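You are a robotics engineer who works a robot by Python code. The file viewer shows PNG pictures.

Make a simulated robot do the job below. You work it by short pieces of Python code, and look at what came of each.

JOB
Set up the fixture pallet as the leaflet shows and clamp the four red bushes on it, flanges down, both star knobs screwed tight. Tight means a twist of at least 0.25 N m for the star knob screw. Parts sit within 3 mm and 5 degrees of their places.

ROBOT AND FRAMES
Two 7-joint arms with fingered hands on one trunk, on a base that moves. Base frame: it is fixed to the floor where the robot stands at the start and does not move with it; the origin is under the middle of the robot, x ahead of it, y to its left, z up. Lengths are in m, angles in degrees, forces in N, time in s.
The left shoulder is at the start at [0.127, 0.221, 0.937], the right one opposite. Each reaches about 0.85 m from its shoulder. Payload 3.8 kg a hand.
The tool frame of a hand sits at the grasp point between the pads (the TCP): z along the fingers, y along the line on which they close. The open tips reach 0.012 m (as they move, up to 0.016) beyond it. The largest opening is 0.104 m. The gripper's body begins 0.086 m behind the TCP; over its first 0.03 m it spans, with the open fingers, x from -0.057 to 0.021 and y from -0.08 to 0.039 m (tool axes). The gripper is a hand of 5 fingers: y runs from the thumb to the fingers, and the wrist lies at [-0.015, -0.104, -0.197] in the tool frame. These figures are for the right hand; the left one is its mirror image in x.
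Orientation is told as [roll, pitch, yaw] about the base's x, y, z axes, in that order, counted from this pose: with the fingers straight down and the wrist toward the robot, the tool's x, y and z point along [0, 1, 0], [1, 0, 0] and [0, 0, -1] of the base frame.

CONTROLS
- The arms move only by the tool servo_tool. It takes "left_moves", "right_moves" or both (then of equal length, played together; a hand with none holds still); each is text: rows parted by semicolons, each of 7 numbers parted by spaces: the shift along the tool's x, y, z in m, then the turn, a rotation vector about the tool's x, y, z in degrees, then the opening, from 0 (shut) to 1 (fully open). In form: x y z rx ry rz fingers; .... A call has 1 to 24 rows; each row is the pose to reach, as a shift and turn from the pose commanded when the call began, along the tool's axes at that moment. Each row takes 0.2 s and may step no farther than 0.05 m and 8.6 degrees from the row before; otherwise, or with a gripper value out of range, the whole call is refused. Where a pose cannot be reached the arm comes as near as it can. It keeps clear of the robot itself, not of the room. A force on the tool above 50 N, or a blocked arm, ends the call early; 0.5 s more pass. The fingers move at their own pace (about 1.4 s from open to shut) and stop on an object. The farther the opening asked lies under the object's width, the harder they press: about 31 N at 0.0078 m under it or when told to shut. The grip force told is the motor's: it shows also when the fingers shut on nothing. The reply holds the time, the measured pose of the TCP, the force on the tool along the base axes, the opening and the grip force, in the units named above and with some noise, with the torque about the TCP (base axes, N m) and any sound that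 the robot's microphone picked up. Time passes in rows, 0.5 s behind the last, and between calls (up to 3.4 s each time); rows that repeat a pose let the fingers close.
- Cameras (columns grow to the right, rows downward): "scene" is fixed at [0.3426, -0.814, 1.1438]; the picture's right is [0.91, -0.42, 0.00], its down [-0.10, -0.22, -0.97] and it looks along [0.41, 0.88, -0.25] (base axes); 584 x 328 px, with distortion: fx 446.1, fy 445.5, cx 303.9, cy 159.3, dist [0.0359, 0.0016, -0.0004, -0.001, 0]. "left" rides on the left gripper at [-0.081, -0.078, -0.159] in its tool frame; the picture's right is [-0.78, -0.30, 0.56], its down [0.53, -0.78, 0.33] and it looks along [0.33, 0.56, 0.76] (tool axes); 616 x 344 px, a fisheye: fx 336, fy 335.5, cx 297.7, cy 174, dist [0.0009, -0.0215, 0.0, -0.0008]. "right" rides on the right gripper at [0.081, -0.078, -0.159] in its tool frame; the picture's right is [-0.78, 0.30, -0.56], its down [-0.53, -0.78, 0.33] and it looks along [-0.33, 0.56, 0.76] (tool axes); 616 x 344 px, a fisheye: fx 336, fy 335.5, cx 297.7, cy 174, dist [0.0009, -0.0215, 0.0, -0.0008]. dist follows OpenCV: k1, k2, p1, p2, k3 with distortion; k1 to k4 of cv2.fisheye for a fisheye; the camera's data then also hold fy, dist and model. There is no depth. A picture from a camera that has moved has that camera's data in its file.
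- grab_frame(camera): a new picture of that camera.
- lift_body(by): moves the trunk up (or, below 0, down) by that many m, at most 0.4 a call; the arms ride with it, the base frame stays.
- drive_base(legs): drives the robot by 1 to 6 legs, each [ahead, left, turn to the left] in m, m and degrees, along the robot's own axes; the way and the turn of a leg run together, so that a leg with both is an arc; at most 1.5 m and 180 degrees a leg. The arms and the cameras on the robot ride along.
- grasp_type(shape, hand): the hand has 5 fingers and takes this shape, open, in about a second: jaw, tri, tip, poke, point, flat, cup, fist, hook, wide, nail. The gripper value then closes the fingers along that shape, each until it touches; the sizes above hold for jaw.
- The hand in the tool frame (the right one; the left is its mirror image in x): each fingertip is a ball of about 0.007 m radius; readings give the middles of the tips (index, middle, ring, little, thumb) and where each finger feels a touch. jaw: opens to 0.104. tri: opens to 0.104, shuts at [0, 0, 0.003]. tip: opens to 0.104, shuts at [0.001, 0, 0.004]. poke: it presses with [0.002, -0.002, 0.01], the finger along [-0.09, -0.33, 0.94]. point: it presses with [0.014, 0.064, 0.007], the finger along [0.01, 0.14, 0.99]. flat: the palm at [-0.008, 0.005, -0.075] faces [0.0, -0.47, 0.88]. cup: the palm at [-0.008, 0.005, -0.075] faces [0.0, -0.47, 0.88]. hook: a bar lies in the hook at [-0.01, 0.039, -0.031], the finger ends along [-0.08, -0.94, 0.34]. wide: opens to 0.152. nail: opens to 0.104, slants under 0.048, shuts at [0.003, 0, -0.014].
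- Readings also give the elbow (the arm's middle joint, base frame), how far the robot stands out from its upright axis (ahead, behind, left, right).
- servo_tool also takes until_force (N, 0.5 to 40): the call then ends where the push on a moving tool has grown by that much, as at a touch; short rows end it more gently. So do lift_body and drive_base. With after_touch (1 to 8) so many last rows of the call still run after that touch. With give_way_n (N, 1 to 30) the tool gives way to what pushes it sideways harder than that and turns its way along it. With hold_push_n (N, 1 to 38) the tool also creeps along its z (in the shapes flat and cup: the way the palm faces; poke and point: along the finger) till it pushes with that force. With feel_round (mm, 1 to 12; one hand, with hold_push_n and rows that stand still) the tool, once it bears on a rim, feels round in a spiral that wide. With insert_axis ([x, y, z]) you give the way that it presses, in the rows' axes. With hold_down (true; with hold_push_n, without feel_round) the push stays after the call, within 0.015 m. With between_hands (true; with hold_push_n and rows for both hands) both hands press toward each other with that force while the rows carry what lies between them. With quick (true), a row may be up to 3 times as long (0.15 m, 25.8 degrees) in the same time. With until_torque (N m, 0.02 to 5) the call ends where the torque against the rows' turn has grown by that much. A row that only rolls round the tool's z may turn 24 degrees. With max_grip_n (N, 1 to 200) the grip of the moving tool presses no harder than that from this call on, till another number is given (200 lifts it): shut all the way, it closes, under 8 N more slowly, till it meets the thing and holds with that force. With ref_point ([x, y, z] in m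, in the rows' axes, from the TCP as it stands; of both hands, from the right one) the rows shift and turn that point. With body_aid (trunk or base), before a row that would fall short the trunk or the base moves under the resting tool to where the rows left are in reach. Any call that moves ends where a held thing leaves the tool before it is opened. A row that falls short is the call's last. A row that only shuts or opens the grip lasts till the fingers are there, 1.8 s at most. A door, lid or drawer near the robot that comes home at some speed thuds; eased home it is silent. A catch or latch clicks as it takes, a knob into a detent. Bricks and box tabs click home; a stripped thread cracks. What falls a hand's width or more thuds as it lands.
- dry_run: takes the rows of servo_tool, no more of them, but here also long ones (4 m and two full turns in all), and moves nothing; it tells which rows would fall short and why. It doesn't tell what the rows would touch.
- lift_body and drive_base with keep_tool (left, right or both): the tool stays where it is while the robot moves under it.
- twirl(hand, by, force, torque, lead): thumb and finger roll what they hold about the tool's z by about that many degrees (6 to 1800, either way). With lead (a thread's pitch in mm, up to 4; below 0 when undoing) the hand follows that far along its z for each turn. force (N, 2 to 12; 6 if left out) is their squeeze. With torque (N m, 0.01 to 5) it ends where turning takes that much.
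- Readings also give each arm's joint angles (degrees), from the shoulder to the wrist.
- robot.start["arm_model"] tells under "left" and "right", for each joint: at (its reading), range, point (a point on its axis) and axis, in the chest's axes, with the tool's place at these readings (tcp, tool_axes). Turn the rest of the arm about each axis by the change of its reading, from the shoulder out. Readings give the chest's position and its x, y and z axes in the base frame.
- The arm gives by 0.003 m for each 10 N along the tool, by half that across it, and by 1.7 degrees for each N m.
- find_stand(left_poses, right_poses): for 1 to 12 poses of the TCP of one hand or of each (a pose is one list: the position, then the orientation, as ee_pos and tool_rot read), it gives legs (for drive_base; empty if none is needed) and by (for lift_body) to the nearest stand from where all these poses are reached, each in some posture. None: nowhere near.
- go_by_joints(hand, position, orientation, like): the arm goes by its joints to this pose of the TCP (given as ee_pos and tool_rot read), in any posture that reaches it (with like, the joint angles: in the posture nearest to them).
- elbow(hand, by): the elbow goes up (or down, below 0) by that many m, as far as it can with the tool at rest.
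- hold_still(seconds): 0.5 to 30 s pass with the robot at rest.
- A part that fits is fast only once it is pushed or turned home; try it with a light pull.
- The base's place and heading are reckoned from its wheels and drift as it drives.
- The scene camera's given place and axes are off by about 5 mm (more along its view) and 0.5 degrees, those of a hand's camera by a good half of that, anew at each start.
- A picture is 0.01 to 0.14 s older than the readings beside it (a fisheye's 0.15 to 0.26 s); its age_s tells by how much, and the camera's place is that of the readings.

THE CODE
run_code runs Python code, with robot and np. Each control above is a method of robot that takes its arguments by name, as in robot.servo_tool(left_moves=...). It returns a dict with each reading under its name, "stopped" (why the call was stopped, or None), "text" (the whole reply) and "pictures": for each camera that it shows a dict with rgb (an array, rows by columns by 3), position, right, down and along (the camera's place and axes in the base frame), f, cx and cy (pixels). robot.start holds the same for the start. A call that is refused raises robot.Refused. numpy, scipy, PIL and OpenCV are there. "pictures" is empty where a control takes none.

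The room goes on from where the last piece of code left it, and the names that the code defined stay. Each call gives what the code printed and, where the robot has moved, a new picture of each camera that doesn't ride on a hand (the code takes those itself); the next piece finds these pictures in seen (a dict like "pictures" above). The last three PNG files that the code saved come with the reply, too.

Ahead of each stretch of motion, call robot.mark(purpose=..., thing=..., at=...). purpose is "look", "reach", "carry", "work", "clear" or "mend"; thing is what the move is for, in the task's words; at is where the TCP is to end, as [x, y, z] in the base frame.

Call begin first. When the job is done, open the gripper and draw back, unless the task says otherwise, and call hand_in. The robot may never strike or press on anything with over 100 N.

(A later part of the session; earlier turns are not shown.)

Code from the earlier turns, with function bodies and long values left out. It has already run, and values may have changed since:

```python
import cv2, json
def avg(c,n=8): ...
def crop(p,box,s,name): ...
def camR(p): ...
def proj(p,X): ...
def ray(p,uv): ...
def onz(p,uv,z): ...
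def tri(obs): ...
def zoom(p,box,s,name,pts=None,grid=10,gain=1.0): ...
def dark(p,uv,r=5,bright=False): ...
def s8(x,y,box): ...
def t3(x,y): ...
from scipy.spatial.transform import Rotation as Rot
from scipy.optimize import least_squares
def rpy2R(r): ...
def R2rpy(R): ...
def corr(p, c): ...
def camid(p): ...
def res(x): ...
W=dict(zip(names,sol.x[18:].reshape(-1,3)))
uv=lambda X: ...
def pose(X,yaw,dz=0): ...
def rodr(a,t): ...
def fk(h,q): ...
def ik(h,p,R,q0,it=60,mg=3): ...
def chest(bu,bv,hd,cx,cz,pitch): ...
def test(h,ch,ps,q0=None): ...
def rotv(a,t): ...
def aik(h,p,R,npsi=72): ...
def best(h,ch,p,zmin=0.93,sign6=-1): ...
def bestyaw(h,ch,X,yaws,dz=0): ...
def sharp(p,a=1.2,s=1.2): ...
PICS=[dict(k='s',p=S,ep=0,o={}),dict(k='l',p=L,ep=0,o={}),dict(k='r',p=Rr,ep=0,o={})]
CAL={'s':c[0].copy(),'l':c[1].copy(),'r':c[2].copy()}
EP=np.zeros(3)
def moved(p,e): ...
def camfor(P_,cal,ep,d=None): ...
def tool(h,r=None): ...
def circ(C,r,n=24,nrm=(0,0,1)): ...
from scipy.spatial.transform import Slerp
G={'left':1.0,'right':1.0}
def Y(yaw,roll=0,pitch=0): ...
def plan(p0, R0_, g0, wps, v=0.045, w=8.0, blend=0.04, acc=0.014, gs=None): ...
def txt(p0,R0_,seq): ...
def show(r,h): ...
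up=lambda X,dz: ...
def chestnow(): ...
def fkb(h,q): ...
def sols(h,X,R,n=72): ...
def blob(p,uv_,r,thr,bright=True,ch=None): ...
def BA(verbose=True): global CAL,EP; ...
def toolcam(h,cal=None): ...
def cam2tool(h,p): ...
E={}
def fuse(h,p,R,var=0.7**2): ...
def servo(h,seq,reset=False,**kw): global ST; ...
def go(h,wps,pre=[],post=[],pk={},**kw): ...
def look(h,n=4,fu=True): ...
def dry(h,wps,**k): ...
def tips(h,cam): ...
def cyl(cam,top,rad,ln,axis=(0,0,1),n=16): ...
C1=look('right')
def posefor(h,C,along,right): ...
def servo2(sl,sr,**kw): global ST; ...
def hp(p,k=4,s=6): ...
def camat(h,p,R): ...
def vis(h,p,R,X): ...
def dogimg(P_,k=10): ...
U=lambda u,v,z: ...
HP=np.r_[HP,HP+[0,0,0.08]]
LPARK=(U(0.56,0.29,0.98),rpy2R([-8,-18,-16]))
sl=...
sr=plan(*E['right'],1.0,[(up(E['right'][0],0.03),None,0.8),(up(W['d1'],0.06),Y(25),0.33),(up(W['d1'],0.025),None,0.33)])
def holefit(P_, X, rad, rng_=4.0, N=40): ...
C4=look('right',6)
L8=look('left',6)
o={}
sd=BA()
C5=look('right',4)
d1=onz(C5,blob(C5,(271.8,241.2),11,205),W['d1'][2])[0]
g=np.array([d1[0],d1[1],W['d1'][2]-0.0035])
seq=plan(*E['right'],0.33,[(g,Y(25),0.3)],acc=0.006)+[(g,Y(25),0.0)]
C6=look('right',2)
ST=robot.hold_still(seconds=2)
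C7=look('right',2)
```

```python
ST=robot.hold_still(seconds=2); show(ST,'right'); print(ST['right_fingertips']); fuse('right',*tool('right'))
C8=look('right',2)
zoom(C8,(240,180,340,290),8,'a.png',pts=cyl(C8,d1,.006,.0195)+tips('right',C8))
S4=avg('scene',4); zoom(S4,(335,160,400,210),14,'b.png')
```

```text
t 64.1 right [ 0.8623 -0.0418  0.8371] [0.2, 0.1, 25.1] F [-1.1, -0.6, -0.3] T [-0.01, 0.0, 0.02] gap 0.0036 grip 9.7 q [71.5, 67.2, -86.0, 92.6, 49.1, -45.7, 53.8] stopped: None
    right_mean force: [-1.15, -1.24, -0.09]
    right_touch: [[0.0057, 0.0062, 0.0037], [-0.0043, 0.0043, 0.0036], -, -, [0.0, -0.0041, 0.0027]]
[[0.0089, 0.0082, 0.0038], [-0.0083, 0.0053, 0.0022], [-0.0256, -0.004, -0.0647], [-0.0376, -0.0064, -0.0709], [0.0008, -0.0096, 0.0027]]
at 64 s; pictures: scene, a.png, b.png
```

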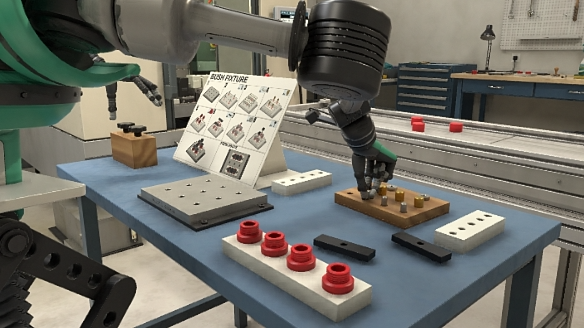

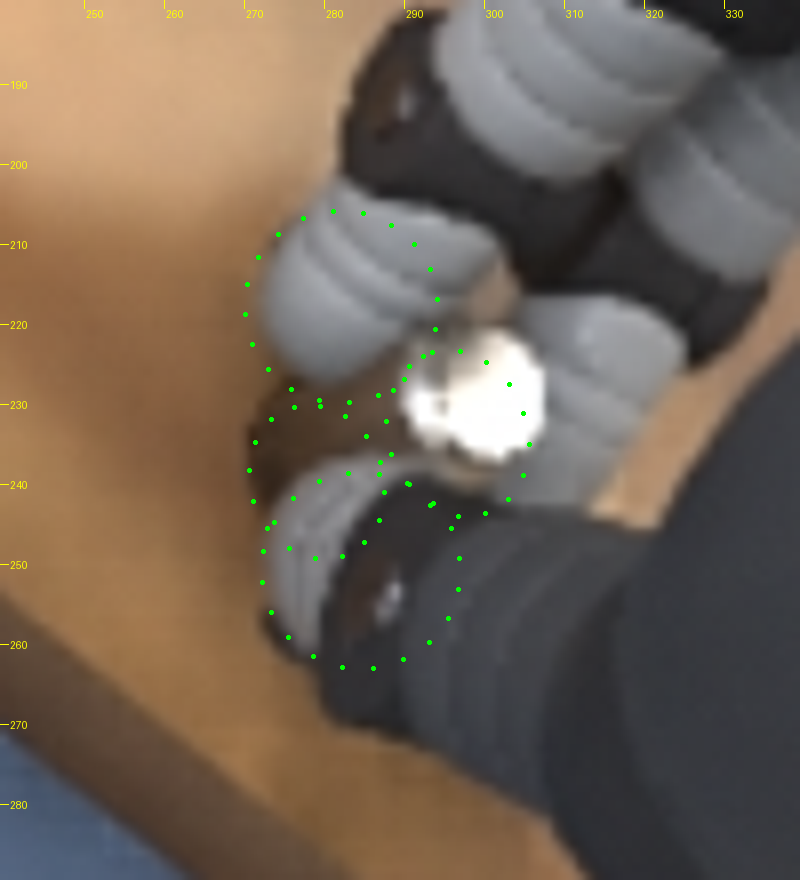

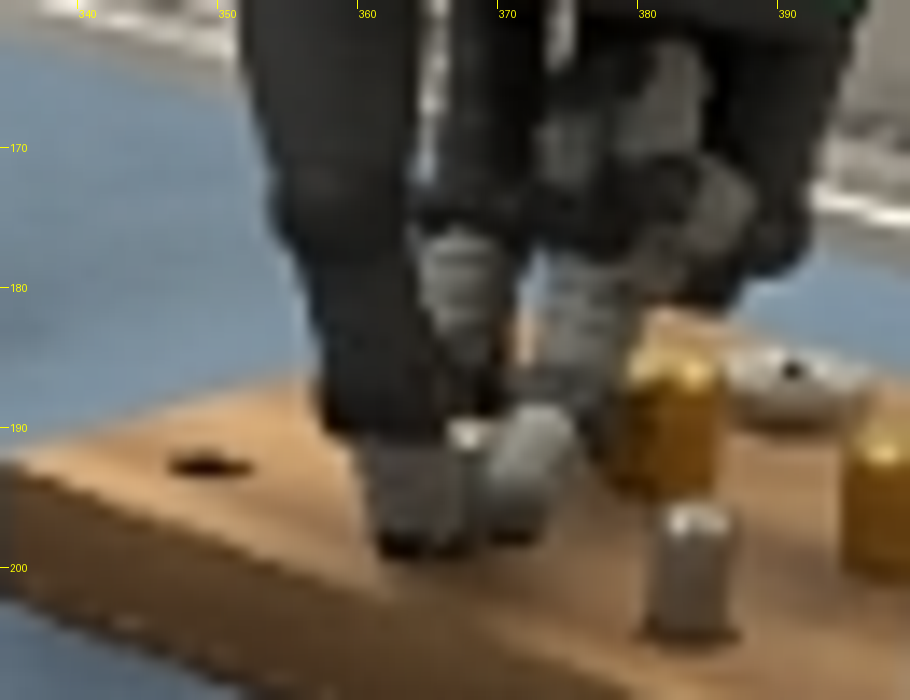

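```python
t_=onz(C8,(299.8,228.6),W['d1'][2])[0]; sh=t_-d1; print(sh*1000,E['right'][1].T@sh*1000)
robot.mark(purpose="carry",thing="steel dowel pin 2",at=[float(x) for x in up(W['h22'],0.012)])
p0=E['right'][0]-0.7*sh
servo('right',[(up(p0,z),Y(25),0) for z in (0.001,0.005,0.012,0.02,0.029,0.036)]); print(ST['right_fingertips'])
C9=look('right',3)
pe,Re=E['right']; top=pe+Re@np.array([0.001,0.002,-0.003])
zoom(C9,(230,190,340,290),9,'a.png',pts=cyl(C9,top,.006,.04))
S4=avg('scene',6); zoom(S4,(335,150,400,205),14,'b.png')
```

```text
[3.6782 0.9419 0.    ] [-0.706   3.7306 -0.0012]
t 65.7 right [ 0.8599 -0.0425  0.8736] [0.2, -0.2, 24.6] F [0.5, -0.5, -0.2] T [0.01, 0.06, 0.01] gap 0.0036 grip 9.4 q [73.9, 69.4, -83.8, 96.4, 51.7, -50.3, 52.3] stopped: None
    right_touch: [[0.0062, 0.0062, 0.004], [-0.0036, 0.0045, 0.0047], -, -, [-0.0001, -0.0036, 0.003]]
    right joints allow a turn about the tool's z of: [130.0, -110.0]
    meas-aim mm [ 0.5 -0.6  0.9] deg [ 0.27 -0.1  -0.4 ]
[[0.0089, 0.0082, 0.0038], [-0.0083, 0.0053, 0.0022], [-0.0256, -0.004, -0.0647], [-0.0376, -0.0064, -0.0709], [0.0008, -0.0096, 0.0027]]
at 66 s; pictures: scene, a.png, b.png
```

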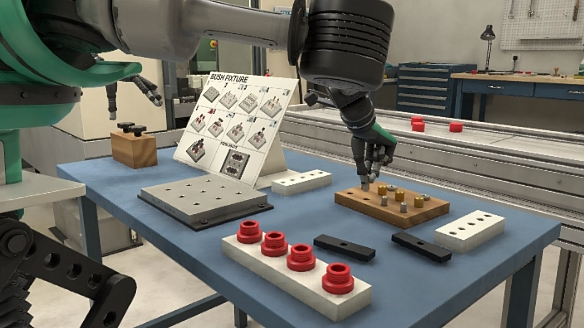

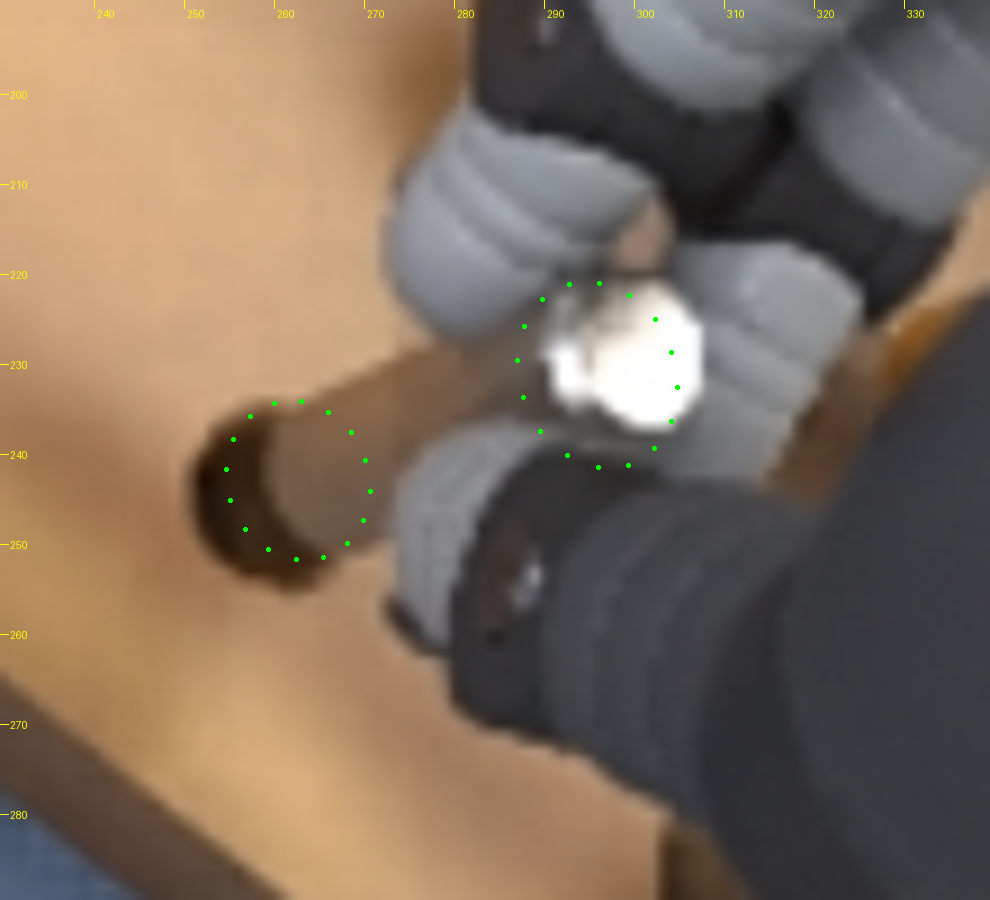

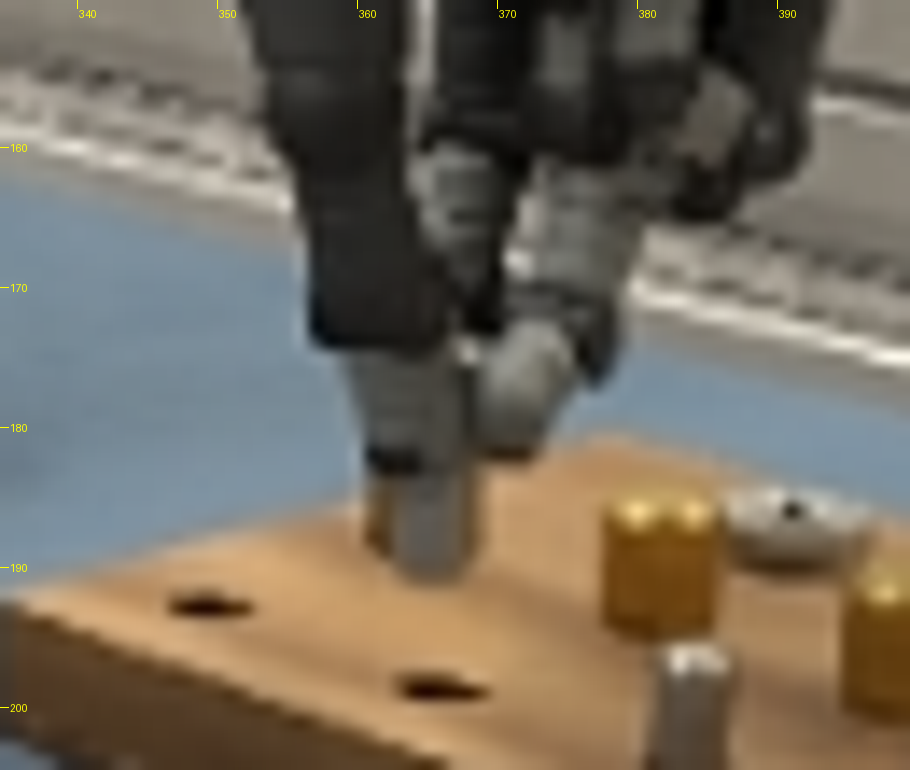

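```python
def intool(cam,px,zt):
    p,R=cam['tool']; v=R.T@ray(cam,px)[0]; c_=R.T@(cam['position']-p); return c_+v*(zt-c_[2])/v[2]
Sc=camfor(PICS[0],CAL,EP,PICS[0]['d'])
X,e=tri([(C9,(266.7,242.5)),(Sc,(365.2,190.0))]); print('bottom',Re.T@(X-pe),e)
ptop=intool(C9,(300.7,229.2),-0.003); pbot=intool(C9,(266.7,242.5),0.033); print(ptop,pbot)
def place(hole,R,pb,h):  # TCP so that the held point pb stands h over the hole
    return up(hole,h)-R@pb
p0=E['right'][0]; tg=place(W['h22'],Y(25),pbot,0.012)
go('right',[(up(p0,0.022),None,None),(up(tg,0.02),Y(25),None),(tg,None,None)],pk=dict(v=0.04)); print(ST['right_fingertips'])
C10=look('right',4); pe,Re=E['right']
pts=list(proj(C10,circ(pe+Re@ptop,.005,16)))+list(proj(C10,circ(pe+Re@pbot,.005,16)))+list(proj(C10,circ(W['h22'],.0068,16)))+list(proj(C10,circ(W['h12'],.0068,16)))
zoom(C10,(195,195,335,335),8,'a.png',pts=pts)
L9=look('left',6); zoom(L9,(400,50,520,150),10,'b.png',pts=list(proj(L9,circ(pe+Re@pbot,.005,10)))+list(proj(L9,circ(W['h22'],.0068,10))))
```

```text
bottom [0.0004 0.0016 0.0314] [[0.5, -0.2], [-0.1, 0.1]]
[-0.0014  0.0046 -0.003 ] [0.0001 0.002  0.033 ]
t 68.7 right [0.5846 0.222  0.8705] [-0.1, -0.2, 24.7] F [-0.4, 0.1, -0.5] T [0.02, 0.05, 0.0] gap 0.0025 grip 9.9 q [74.4, 22.0, -88.7, 101.5, 32.4, -88.5, 92.0] stopped: None
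    right_touch: [[0.0053, 0.0053, 0.0042], [-0.004, 0.0041, 0.0033], -, -, [0.0001, -0.0027, 0.0032]]
    right joints allow a turn about the tool's z of: [110.0, -190.0]
    meas-aim mm [ 2.1 -0.8 -0.6] deg [-0.01 -0.22 -0.3 ]
[[0.0089, 0.0082, 0.0038], [-0.0088, 0.0064, 0.0039], [-0.0256, -0.004, -0.0647], [-0.0376, -0.0064, -0.0709], [0.0008, -0.0096, 0.0027]]
at 69 s; pictures: scene, a.png, b.png
```

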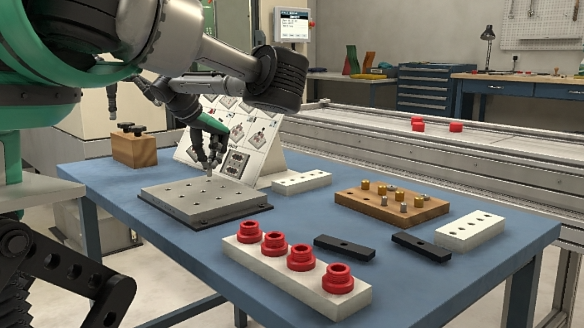

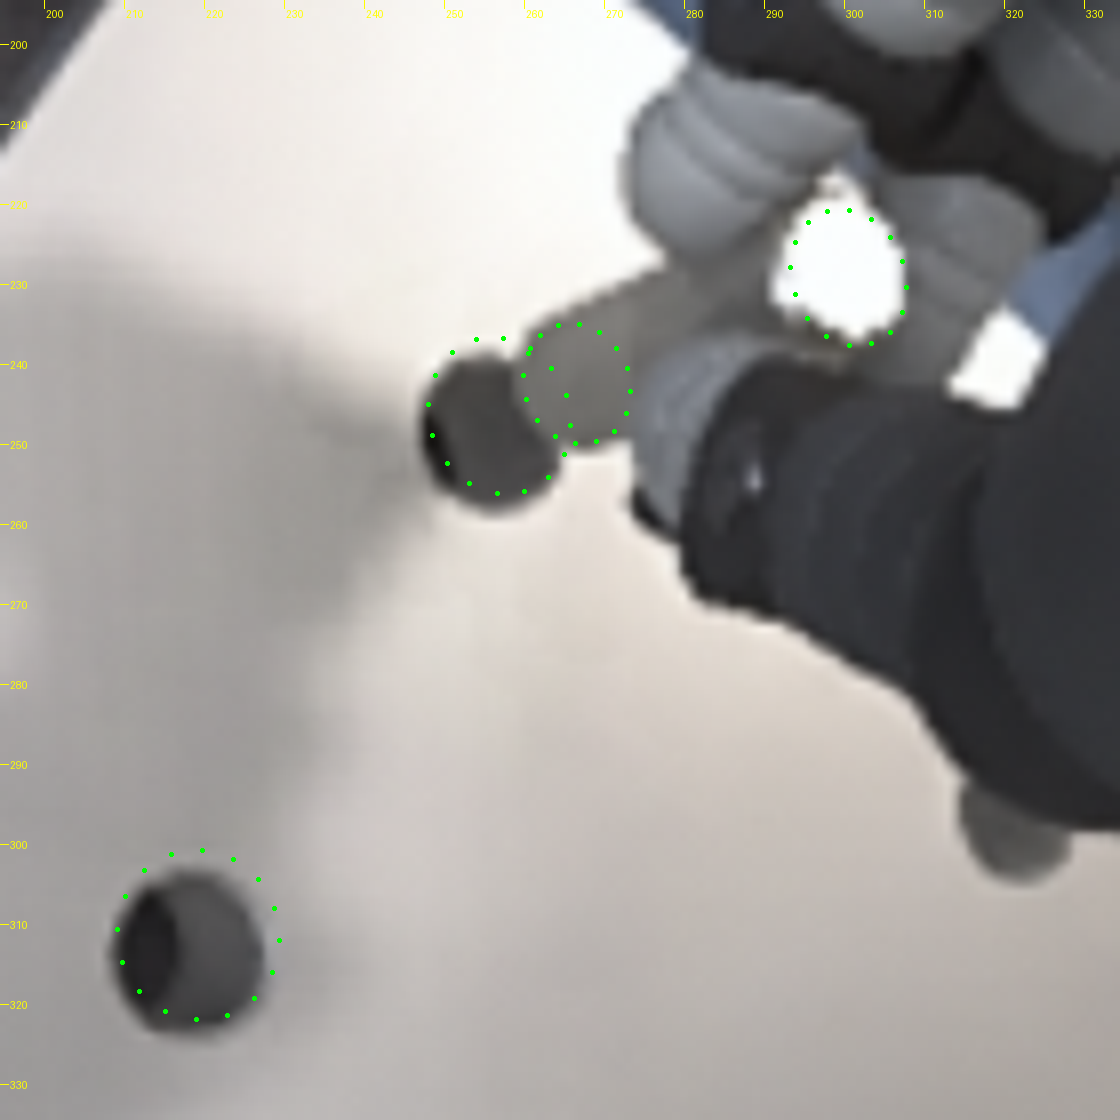

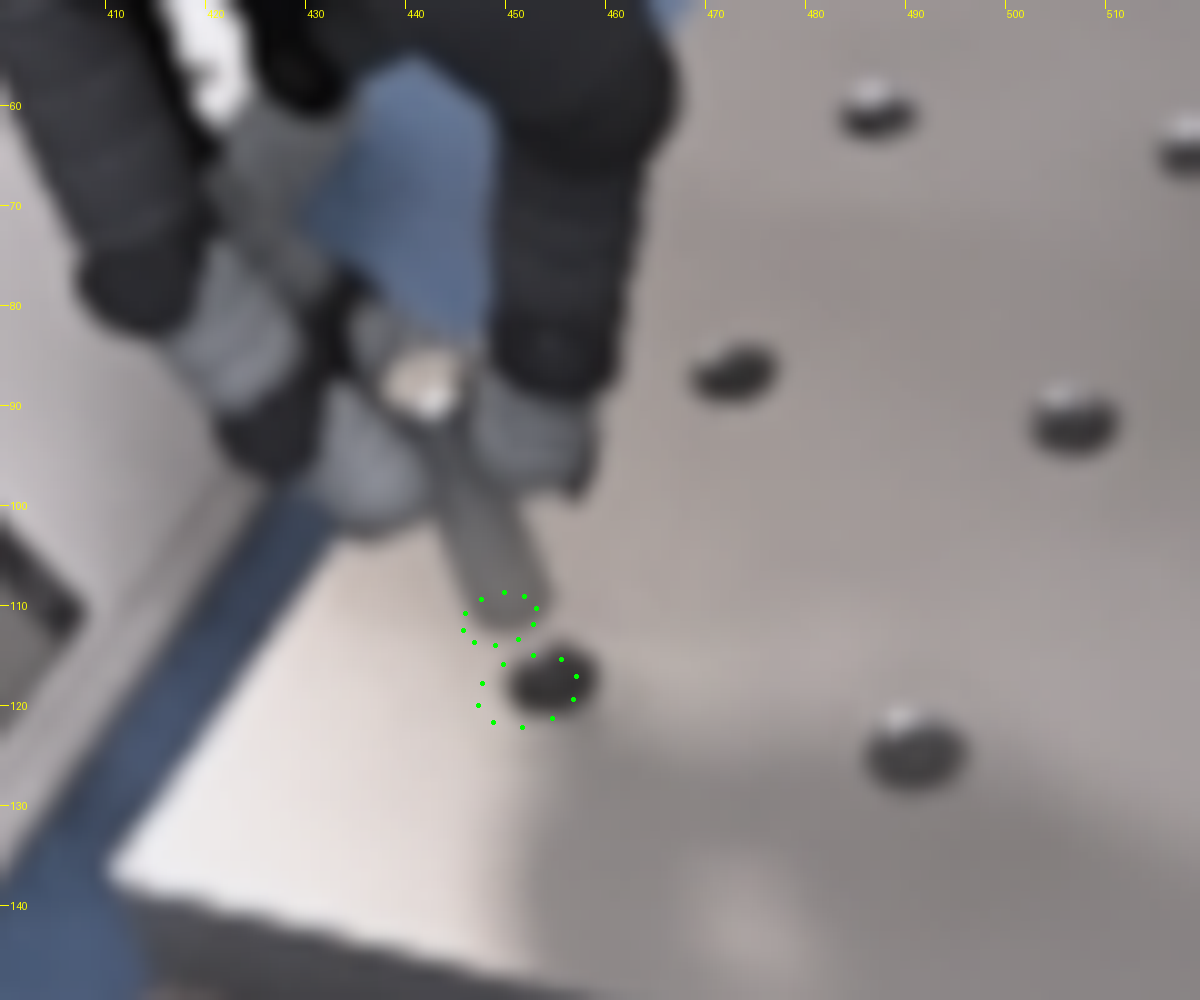

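```python
names9=['h%d%d'%(i,j) for i in range(3) for j in range(3)]
def gridf(a): 
    c_,s_=np.cos(a[2]),np.sin(a[2]); return np.array([[a[0]+c_*(i-1)*a[3]-s_*(j-1)*a[4],a[1]+s_*(i-1)*a[3]+c_*(j-1)*a[4]] for i in range(3) for j in range(3)])
s=least_squares(lambda a:(gridf(a)-np.array([W[n][:2] for n in names9])).ravel()*1000,[.55,.15,.3,.052,.064]); print(s.x,np.degrees(s.x[2]),np.abs(s.fun).max())
PAL=s.x.copy(); PAL[3:]=[.052,.064]; ZP=0.8261
H={n:np.r_[x,ZP] for n,x in zip(names9,gridf(PAL))}; PY=np.degrees(PAL[2])
def pnp(cam,obs,sp=0.0012,sr=0.1,sig=0.3):
    X=np.array([o_[0] for o_ in obs]); u_=np.array([o_[1] for o_ in obs])
    s=least_squares(lambda d:np.r_[((proj(corr(cam,d),X)-u_)/sig).ravel(),d[:3]/sp,d[3:]/np.radians(sr)],np.zeros(6),x_scale=0.001,loss='huber',f_scale=1.5)
    q=corr(cam,s.x); 
    if 'tool' in cam:
        p,R=cam['tool']; D=camR(q).T@camR(cam); q['tool']=(q['position']+D@(p-cam['position']),D@R)
        print('pnp: tool shift mm',((q['tool'][0]-p)*1000).round(1),'rms px',np.sqrt(np.mean((proj(q,X)-u_)**2)).round(2))
    return q
def holes(cam,ns,rad=0.0066,rng_=4,ref=None):
    ob=[]
    for n in ns:
        X=(ref or H)[n]; u_=proj(cam,X)[0]
        if not(8<u_[0]<607 and 8<u_[1]<336): continue
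        f=holefit(cam,X,rad,rng_)
        if f: print('  ',n,((f[0]-X)*1000).round(1)[:2],round(f[1]*1000,1),round(f[2],2),f[3])
        if f and abs(f[1]-rad)<0.0009 and f[3]>25: ob.append((X,proj(cam,f[0])[0]))
    return ob
obR=holes(C10,['h22','h12']); C10c=pnp(C10,obR)
zl=lambda x,y: np.array([400+x/10-.5,50+y/10-.5])
obL=[(H['h22'],zl(553,678)),(H['h12'],zl(914,751)),(H['h21'],zl(734,371)),(H['h11'],zl(1075,422)),(H['h20'],zl(878,113))]
L9c=pnp(L9,obL,sp=0.002,sr=0.2,sig=0.4)
pe,Re=C10c['tool']
for nm,a,b in [('top',(300.5,228.8),zl(421,374)),('bot',(266.7,242.3),zl(508,603))]:
    X,e=tri([(C10c,a),(L9c,b)]); print(nm,X,'tool',Re.T@(X-pe),e)
```

```text
[0.5528 0.1477 0.291  0.0519 0.0639] 16.671576580664038 0.11304713101029096
   h22 [-1.7 -0.9] 6.8 0.13 34
   h12 [-1.8 -0.6] 6.4 0.19 40
pnp: tool shift mm [1.6 0.8 0.2] rms px 0.18
pnp: tool shift mm [ 1.3  2.7 -0.3] rms px 0.08
top [0.5904 0.2244 0.874 ] tool [-0.0012  0.0049 -0.0029] [[0.0, -0.1], [0.0, 0.0]]
bot [0.5875 0.2246 0.8381] tool [0.0001 0.0022 0.033 ] [[0.1, -0.2], [0.1, 0.0]]
at 69 s; pictures: none, as the robot has not moved
```

```python
def upright(R,axis_tool):
    a=R@axis_tool; a=a/np.linalg.norm(a); cr=np.cross(a,[0,0,-1.]); n=np.linalg.norm(cr)
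    return (rodr(cr/n,np.arcsin(n)) if n>1e-9 else np.eye(3))@R
ptop=np.array([-0.0012,0.0049,-0.0029]); pbot=np.array([0.0001,0.0022,0.033])
Rv=upright(Y(25),pbot-ptop); print(R2rpy(Rv))
E['right']=C10c['tool']; off=C10c['tool'][0]-C10['tool'][0]
sl_=Slerp([0,1],Rot.from_matrix([E['right'][1],Rv]))
seq=[(place(H['h22'],sl_(t).as_matrix(),pbot,h),sl_(t).as_matrix(),0) for t,h in [(0.5,0.009),(1,0.006),(1,0.004),(1,0.002),(1,0),(1,-0.002),(1,-0.005),(1,-0.008),(1,-0.011),(1,-0.014),(1,-0.017)]]
r=servo('right',seq,reset=True,until_force=8); print(ST['right_fingertips'])
print('depth mm',(ZP-(E['right'][0]+E['right'][1]@pbot)[2])*1000)
C11=look('right',3); zoom(C11,(230,190,340,290),8,'a.png')
L9=look('left',4); zoom(L9,(400,50,520,150),9,'b.png')
```

```text
[-2.0739 -4.2982 25.0778]
t 71.4 right [0.5787 0.2229 0.8407] [-2.2, -4.0, 24.9] F [2.4, -2.2, 0.8] T [-0.03, -0.04, 0.02] gap 0.0007 grip 9.5 q [72.9, 19.7, -93.6, 100.1, 26.2, -88.7, 95.8] stopped: None
    right_touch: [[0.0062, 0.0068, 0.0047], [-0.0045, 0.0039, 0.0058], -, -, [-0.0011, -0.003, 0.0037]]
    right joints allow a turn about the tool's z of: [100.0, -220.0]
    meas-aim mm [-0.9 -0.  -1.1] deg [-0.24  0.22 -0.19]
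[[0.0089, 0.0082, 0.0038], [-0.0091, 0.0072, 0.0041], [-0.0251, -0.004, -0.0659], [-0.0376, -0.0064, -0.0709], [0.0004, -0.0074, 0.0029]]
depth mm 18.145714339172002
at 71 s; pictures: scene, a.png, b.png
```

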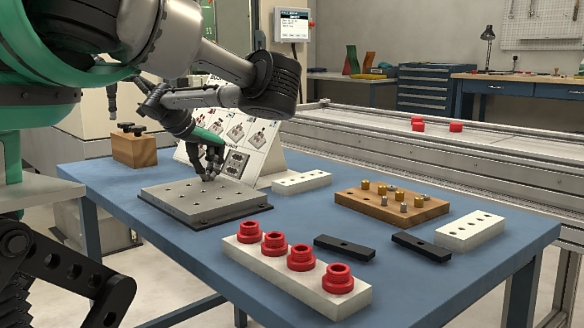

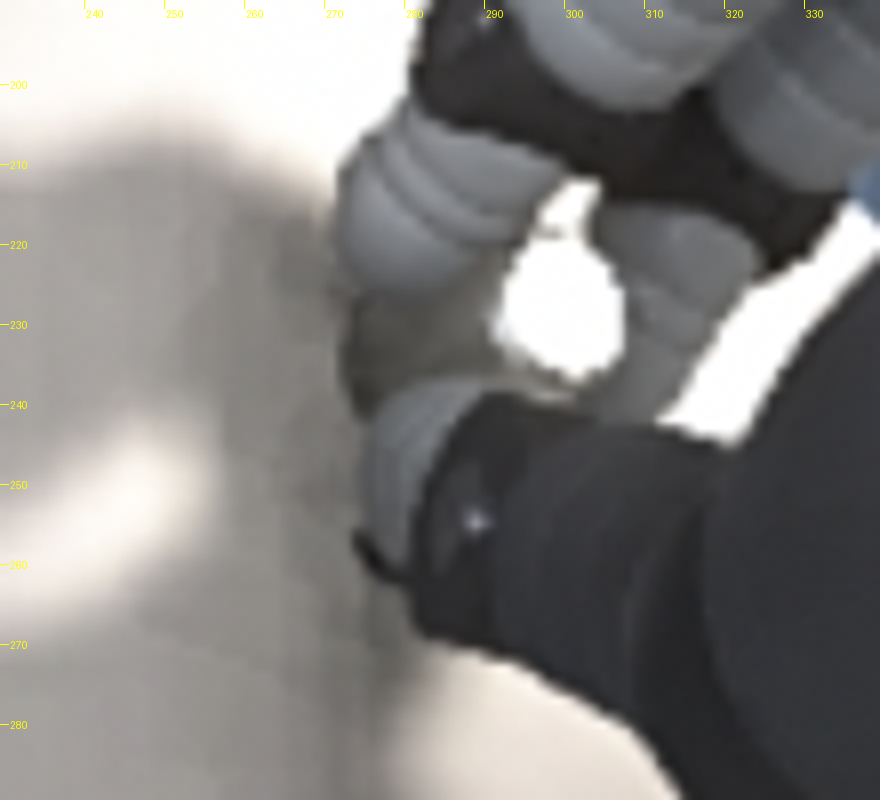

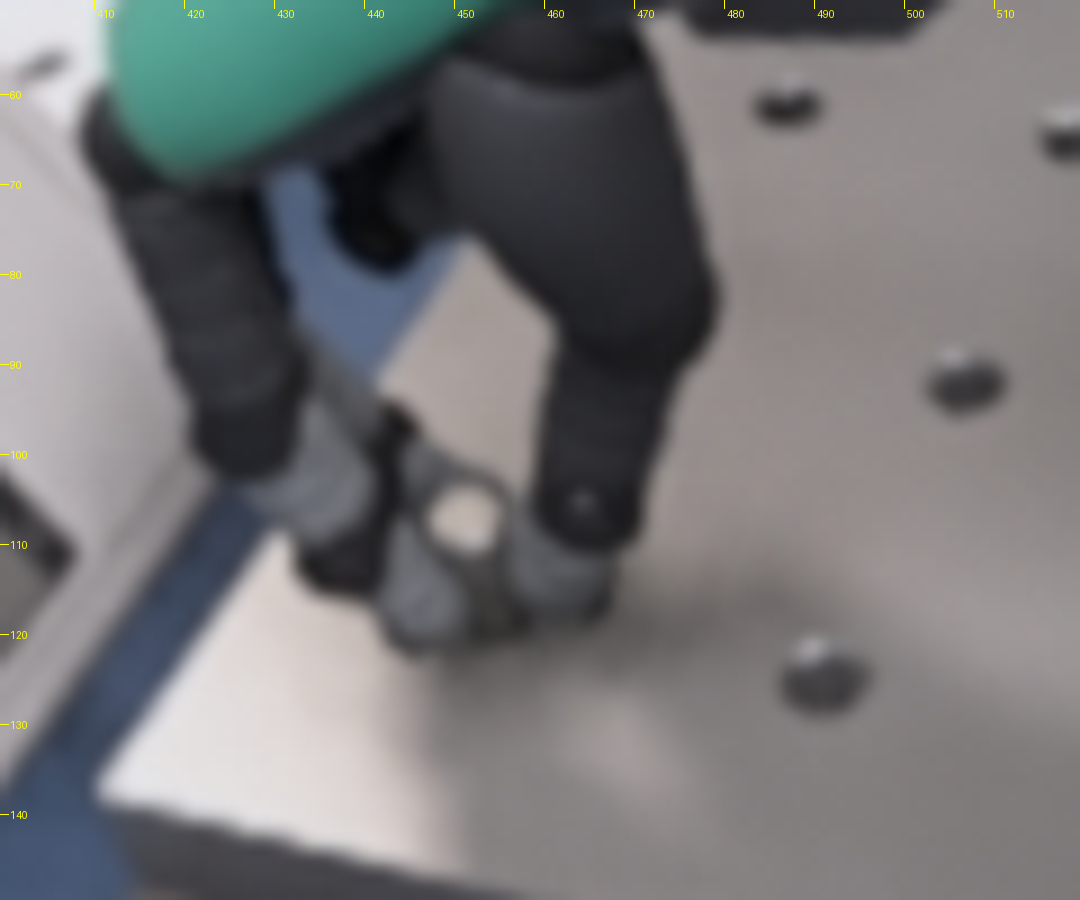

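```python
robot.mark(purpose="work",thing="steel dowel pin 2 (press home)",at=[float(x) for x in up(E['right'][0],-0.003)])
p0,R_=E['right']; p0=p0+np.array([0.0004,-0.0004,0])
r=servo('right',[(up(p0,-z),R_,0) for z in (0.001,0.002,0.003,0.004,0.005,0.006)],reset=True,until_force=14); print(ST['right_fingertips'])
C11=look('right',3); zoom(C11,(230,190,340,290),8,'a.png')
L9=look('left',4); zoom(L9,(400,50,520,150),9,'b.png')
```

```text
t 72.7 right [0.5781 0.2217 0.8403] [-2.0, -4.1, 24.9] F [2.9, -3.9, 10.4] T [-0.06, 0.07, 0.02] gap 0.0027 grip 10.3 q [72.7, 19.7, -93.5, 99.9, 26.0, -88.4, 95.7] stopped: None
    right_touch: [[0.0066, 0.0058, 0.0038], [-0.0031, 0.0038, 0.0063], -, -, [0.0019, -0.0081, 0.0081]]
    right joints allow a turn about the tool's z of: [100.0, -200.0]
    meas-aim mm [-1.4 -0.7  5.8] deg [ 0.15 -0.    0.04]
[[0.0103, 0.0085, 0.0036], [-0.0091, 0.0072, 0.0041], [-0.0251, -0.004, -0.0659], [-0.0376, -0.0064, -0.0709], [0.0, -0.0092, 0.0019]]
at 73 s; pictures: scene, a.png, b.png
```

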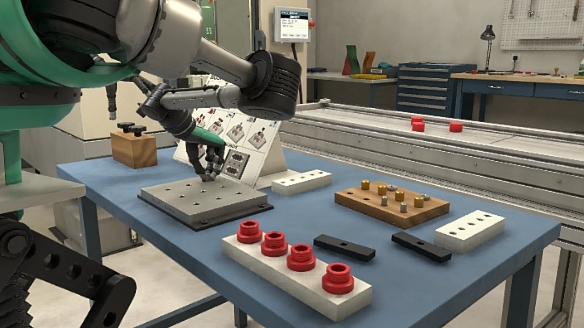

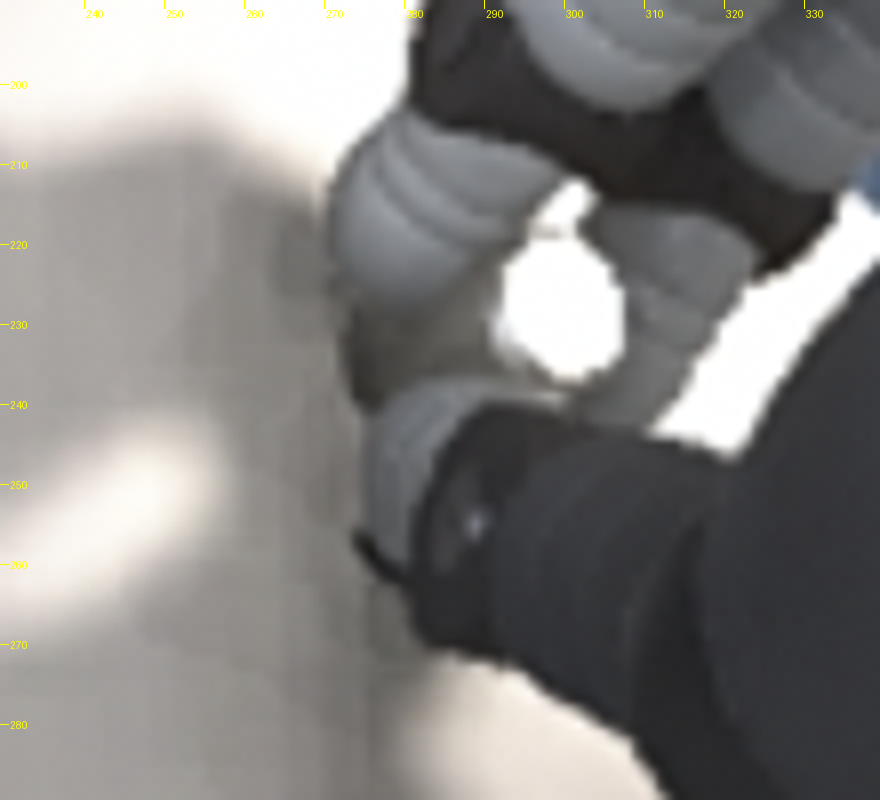

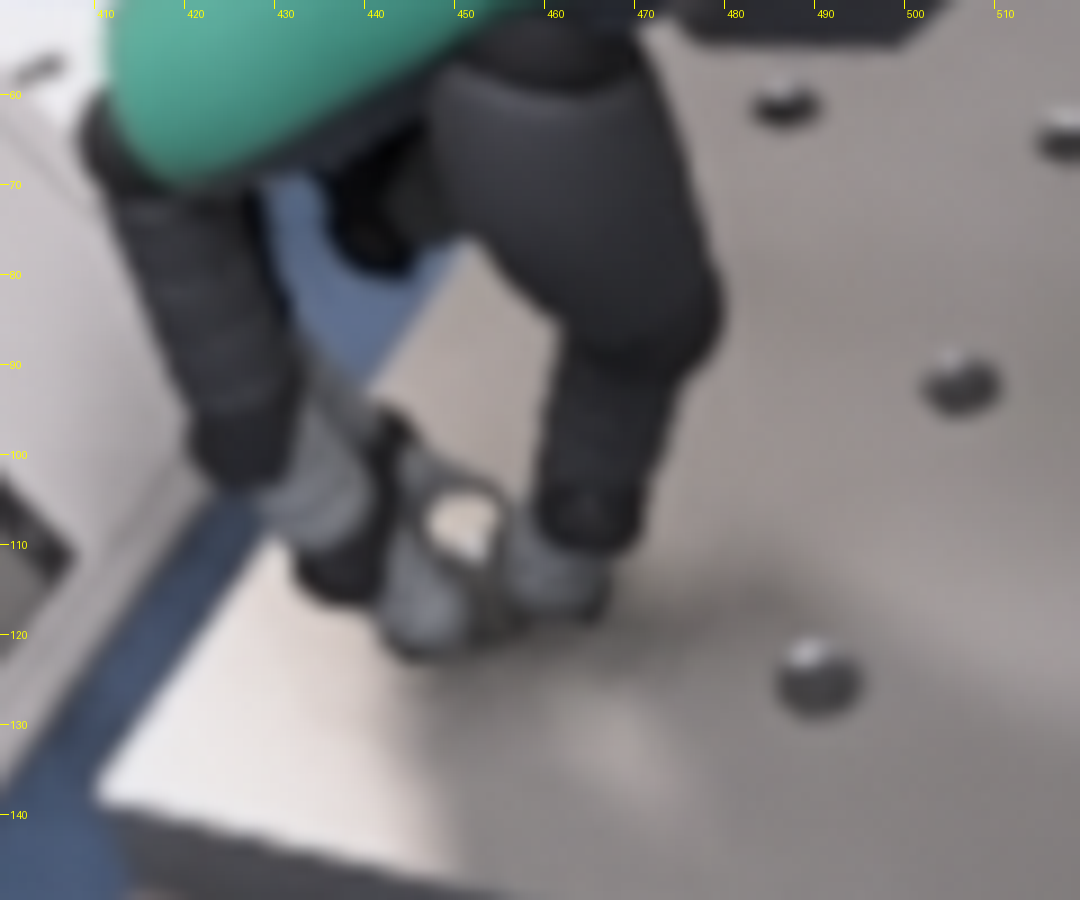

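```python
robot.mark(purpose="work",thing="steel dowel pin 2 (light pull)",at=[float(x) for x in up(E['right'][0],0.002)])
# commanded pose is ~3 mm under the measured one and a little to the side
p0,R_=E['right']; F=np.array([2.9,-3.9,0]); tgt_=p0+F*0.00015
E['right']=(p0-np.array([2.9*.00015,-3.9*.00015,0.0052]),R_)
r=servo('right',[(up(tgt_,z),R_,0) for z in (-0.002,0.001,0.003,0.003,0.003)],reset=True); print(ST['right_fingertips'])
C12=look('right',3); zoom(C12,(230,190,340,290),8,'a.png')
L10=look('left',4); zoom(L10,(400,50,520,150),9,'b.png')
```

```text
t 73.8 right [0.5786 0.2218 0.8434] [-2.0, -4.0, 25.0] F [1.1, 0.9, -0.6] T [0.03, 0.0, -0.02] gap 0.0025 grip 9.9 q [72.9, 20.2, -93.2, 100.6, 26.2, -88.8, 95.5] stopped: None
    right_mean force: [0.98, 1.08, -0.53]
    right_touch: [[0.0057, 0.0066, 0.0038], [-0.0042, 0.0039, 0.003], -, -, [0.0008, -0.004, 0.0033]]
    right joints allow a turn about the tool's z of: [100.0, -230.0]
    meas-aim mm [-0.4  0.2  0.5] deg [-0.07  0.14  0.16]
[[0.0103, 0.0085, 0.0036], [-0.0091, 0.0058, 0.0036], [-0.0251, -0.004, -0.0659], [-0.0376, -0.0064, -0.0709], [0.0004, -0.0087, 0.0022]]
at 74 s; pictures: scene, a.png, b.png
```

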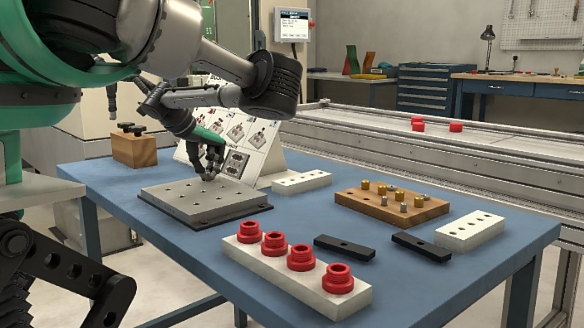

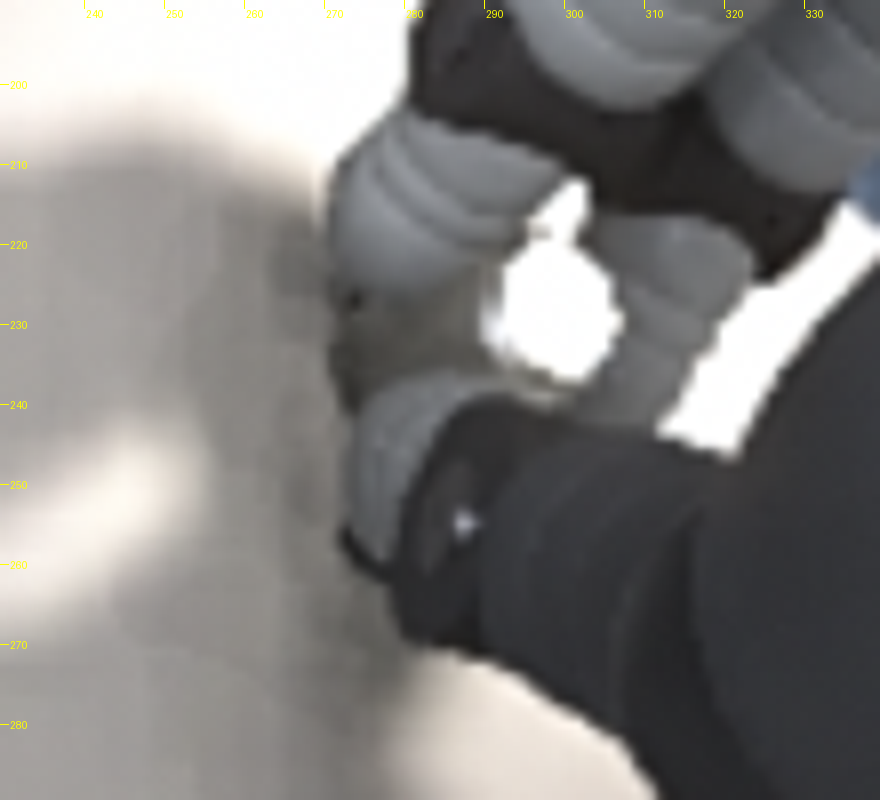

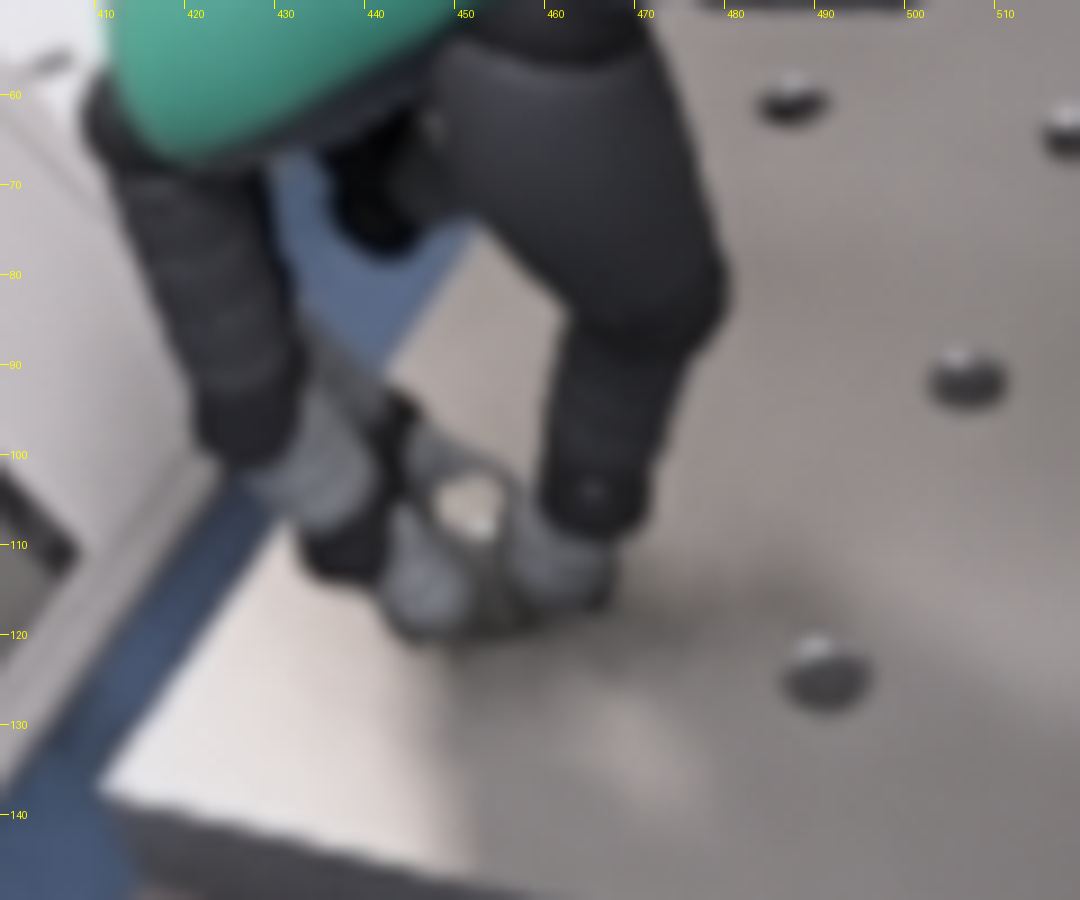

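```python
p0,R_=E['right']
r=servo('right',[(p0,R_,0.25)]); print(ST['right_fingertips'])
C13=look('right',4); zoom(C13,(230,190,340,290),9,'a.png')
L11=look('left',6); zoom(L11,(400,50,520,150),10,'b.png')
```

```text
t 75.5 right [0.5784 0.2213 0.8435] [-2.1, -4.0, 24.9] F [-0.1, -0.2, -0.4] T [0.02, -0.04, -0.01] gap 0.0274 grip 0.0 q [72.9, 20.2, -93.2, 100.7, 26.2, -88.8, 95.5] stopped: None
    right_mean force: [0.26, 0.36, -0.09]
    right joints allow a turn about the tool's z of: [100.0, -230.0]
    meas-aim mm [-0.1 -0.1  0.1] deg [-0.1   0.05 -0.09]
[[0.0094, 0.02, 0.0039], [-0.0085, 0.0192, 0.004], [-0.0253, -0.0065, -0.0545], [-0.0373, -0.009, -0.0635], [0.0, -0.0205, 0.0031]]
at 76 s; pictures: scene, a.png, b.png
```

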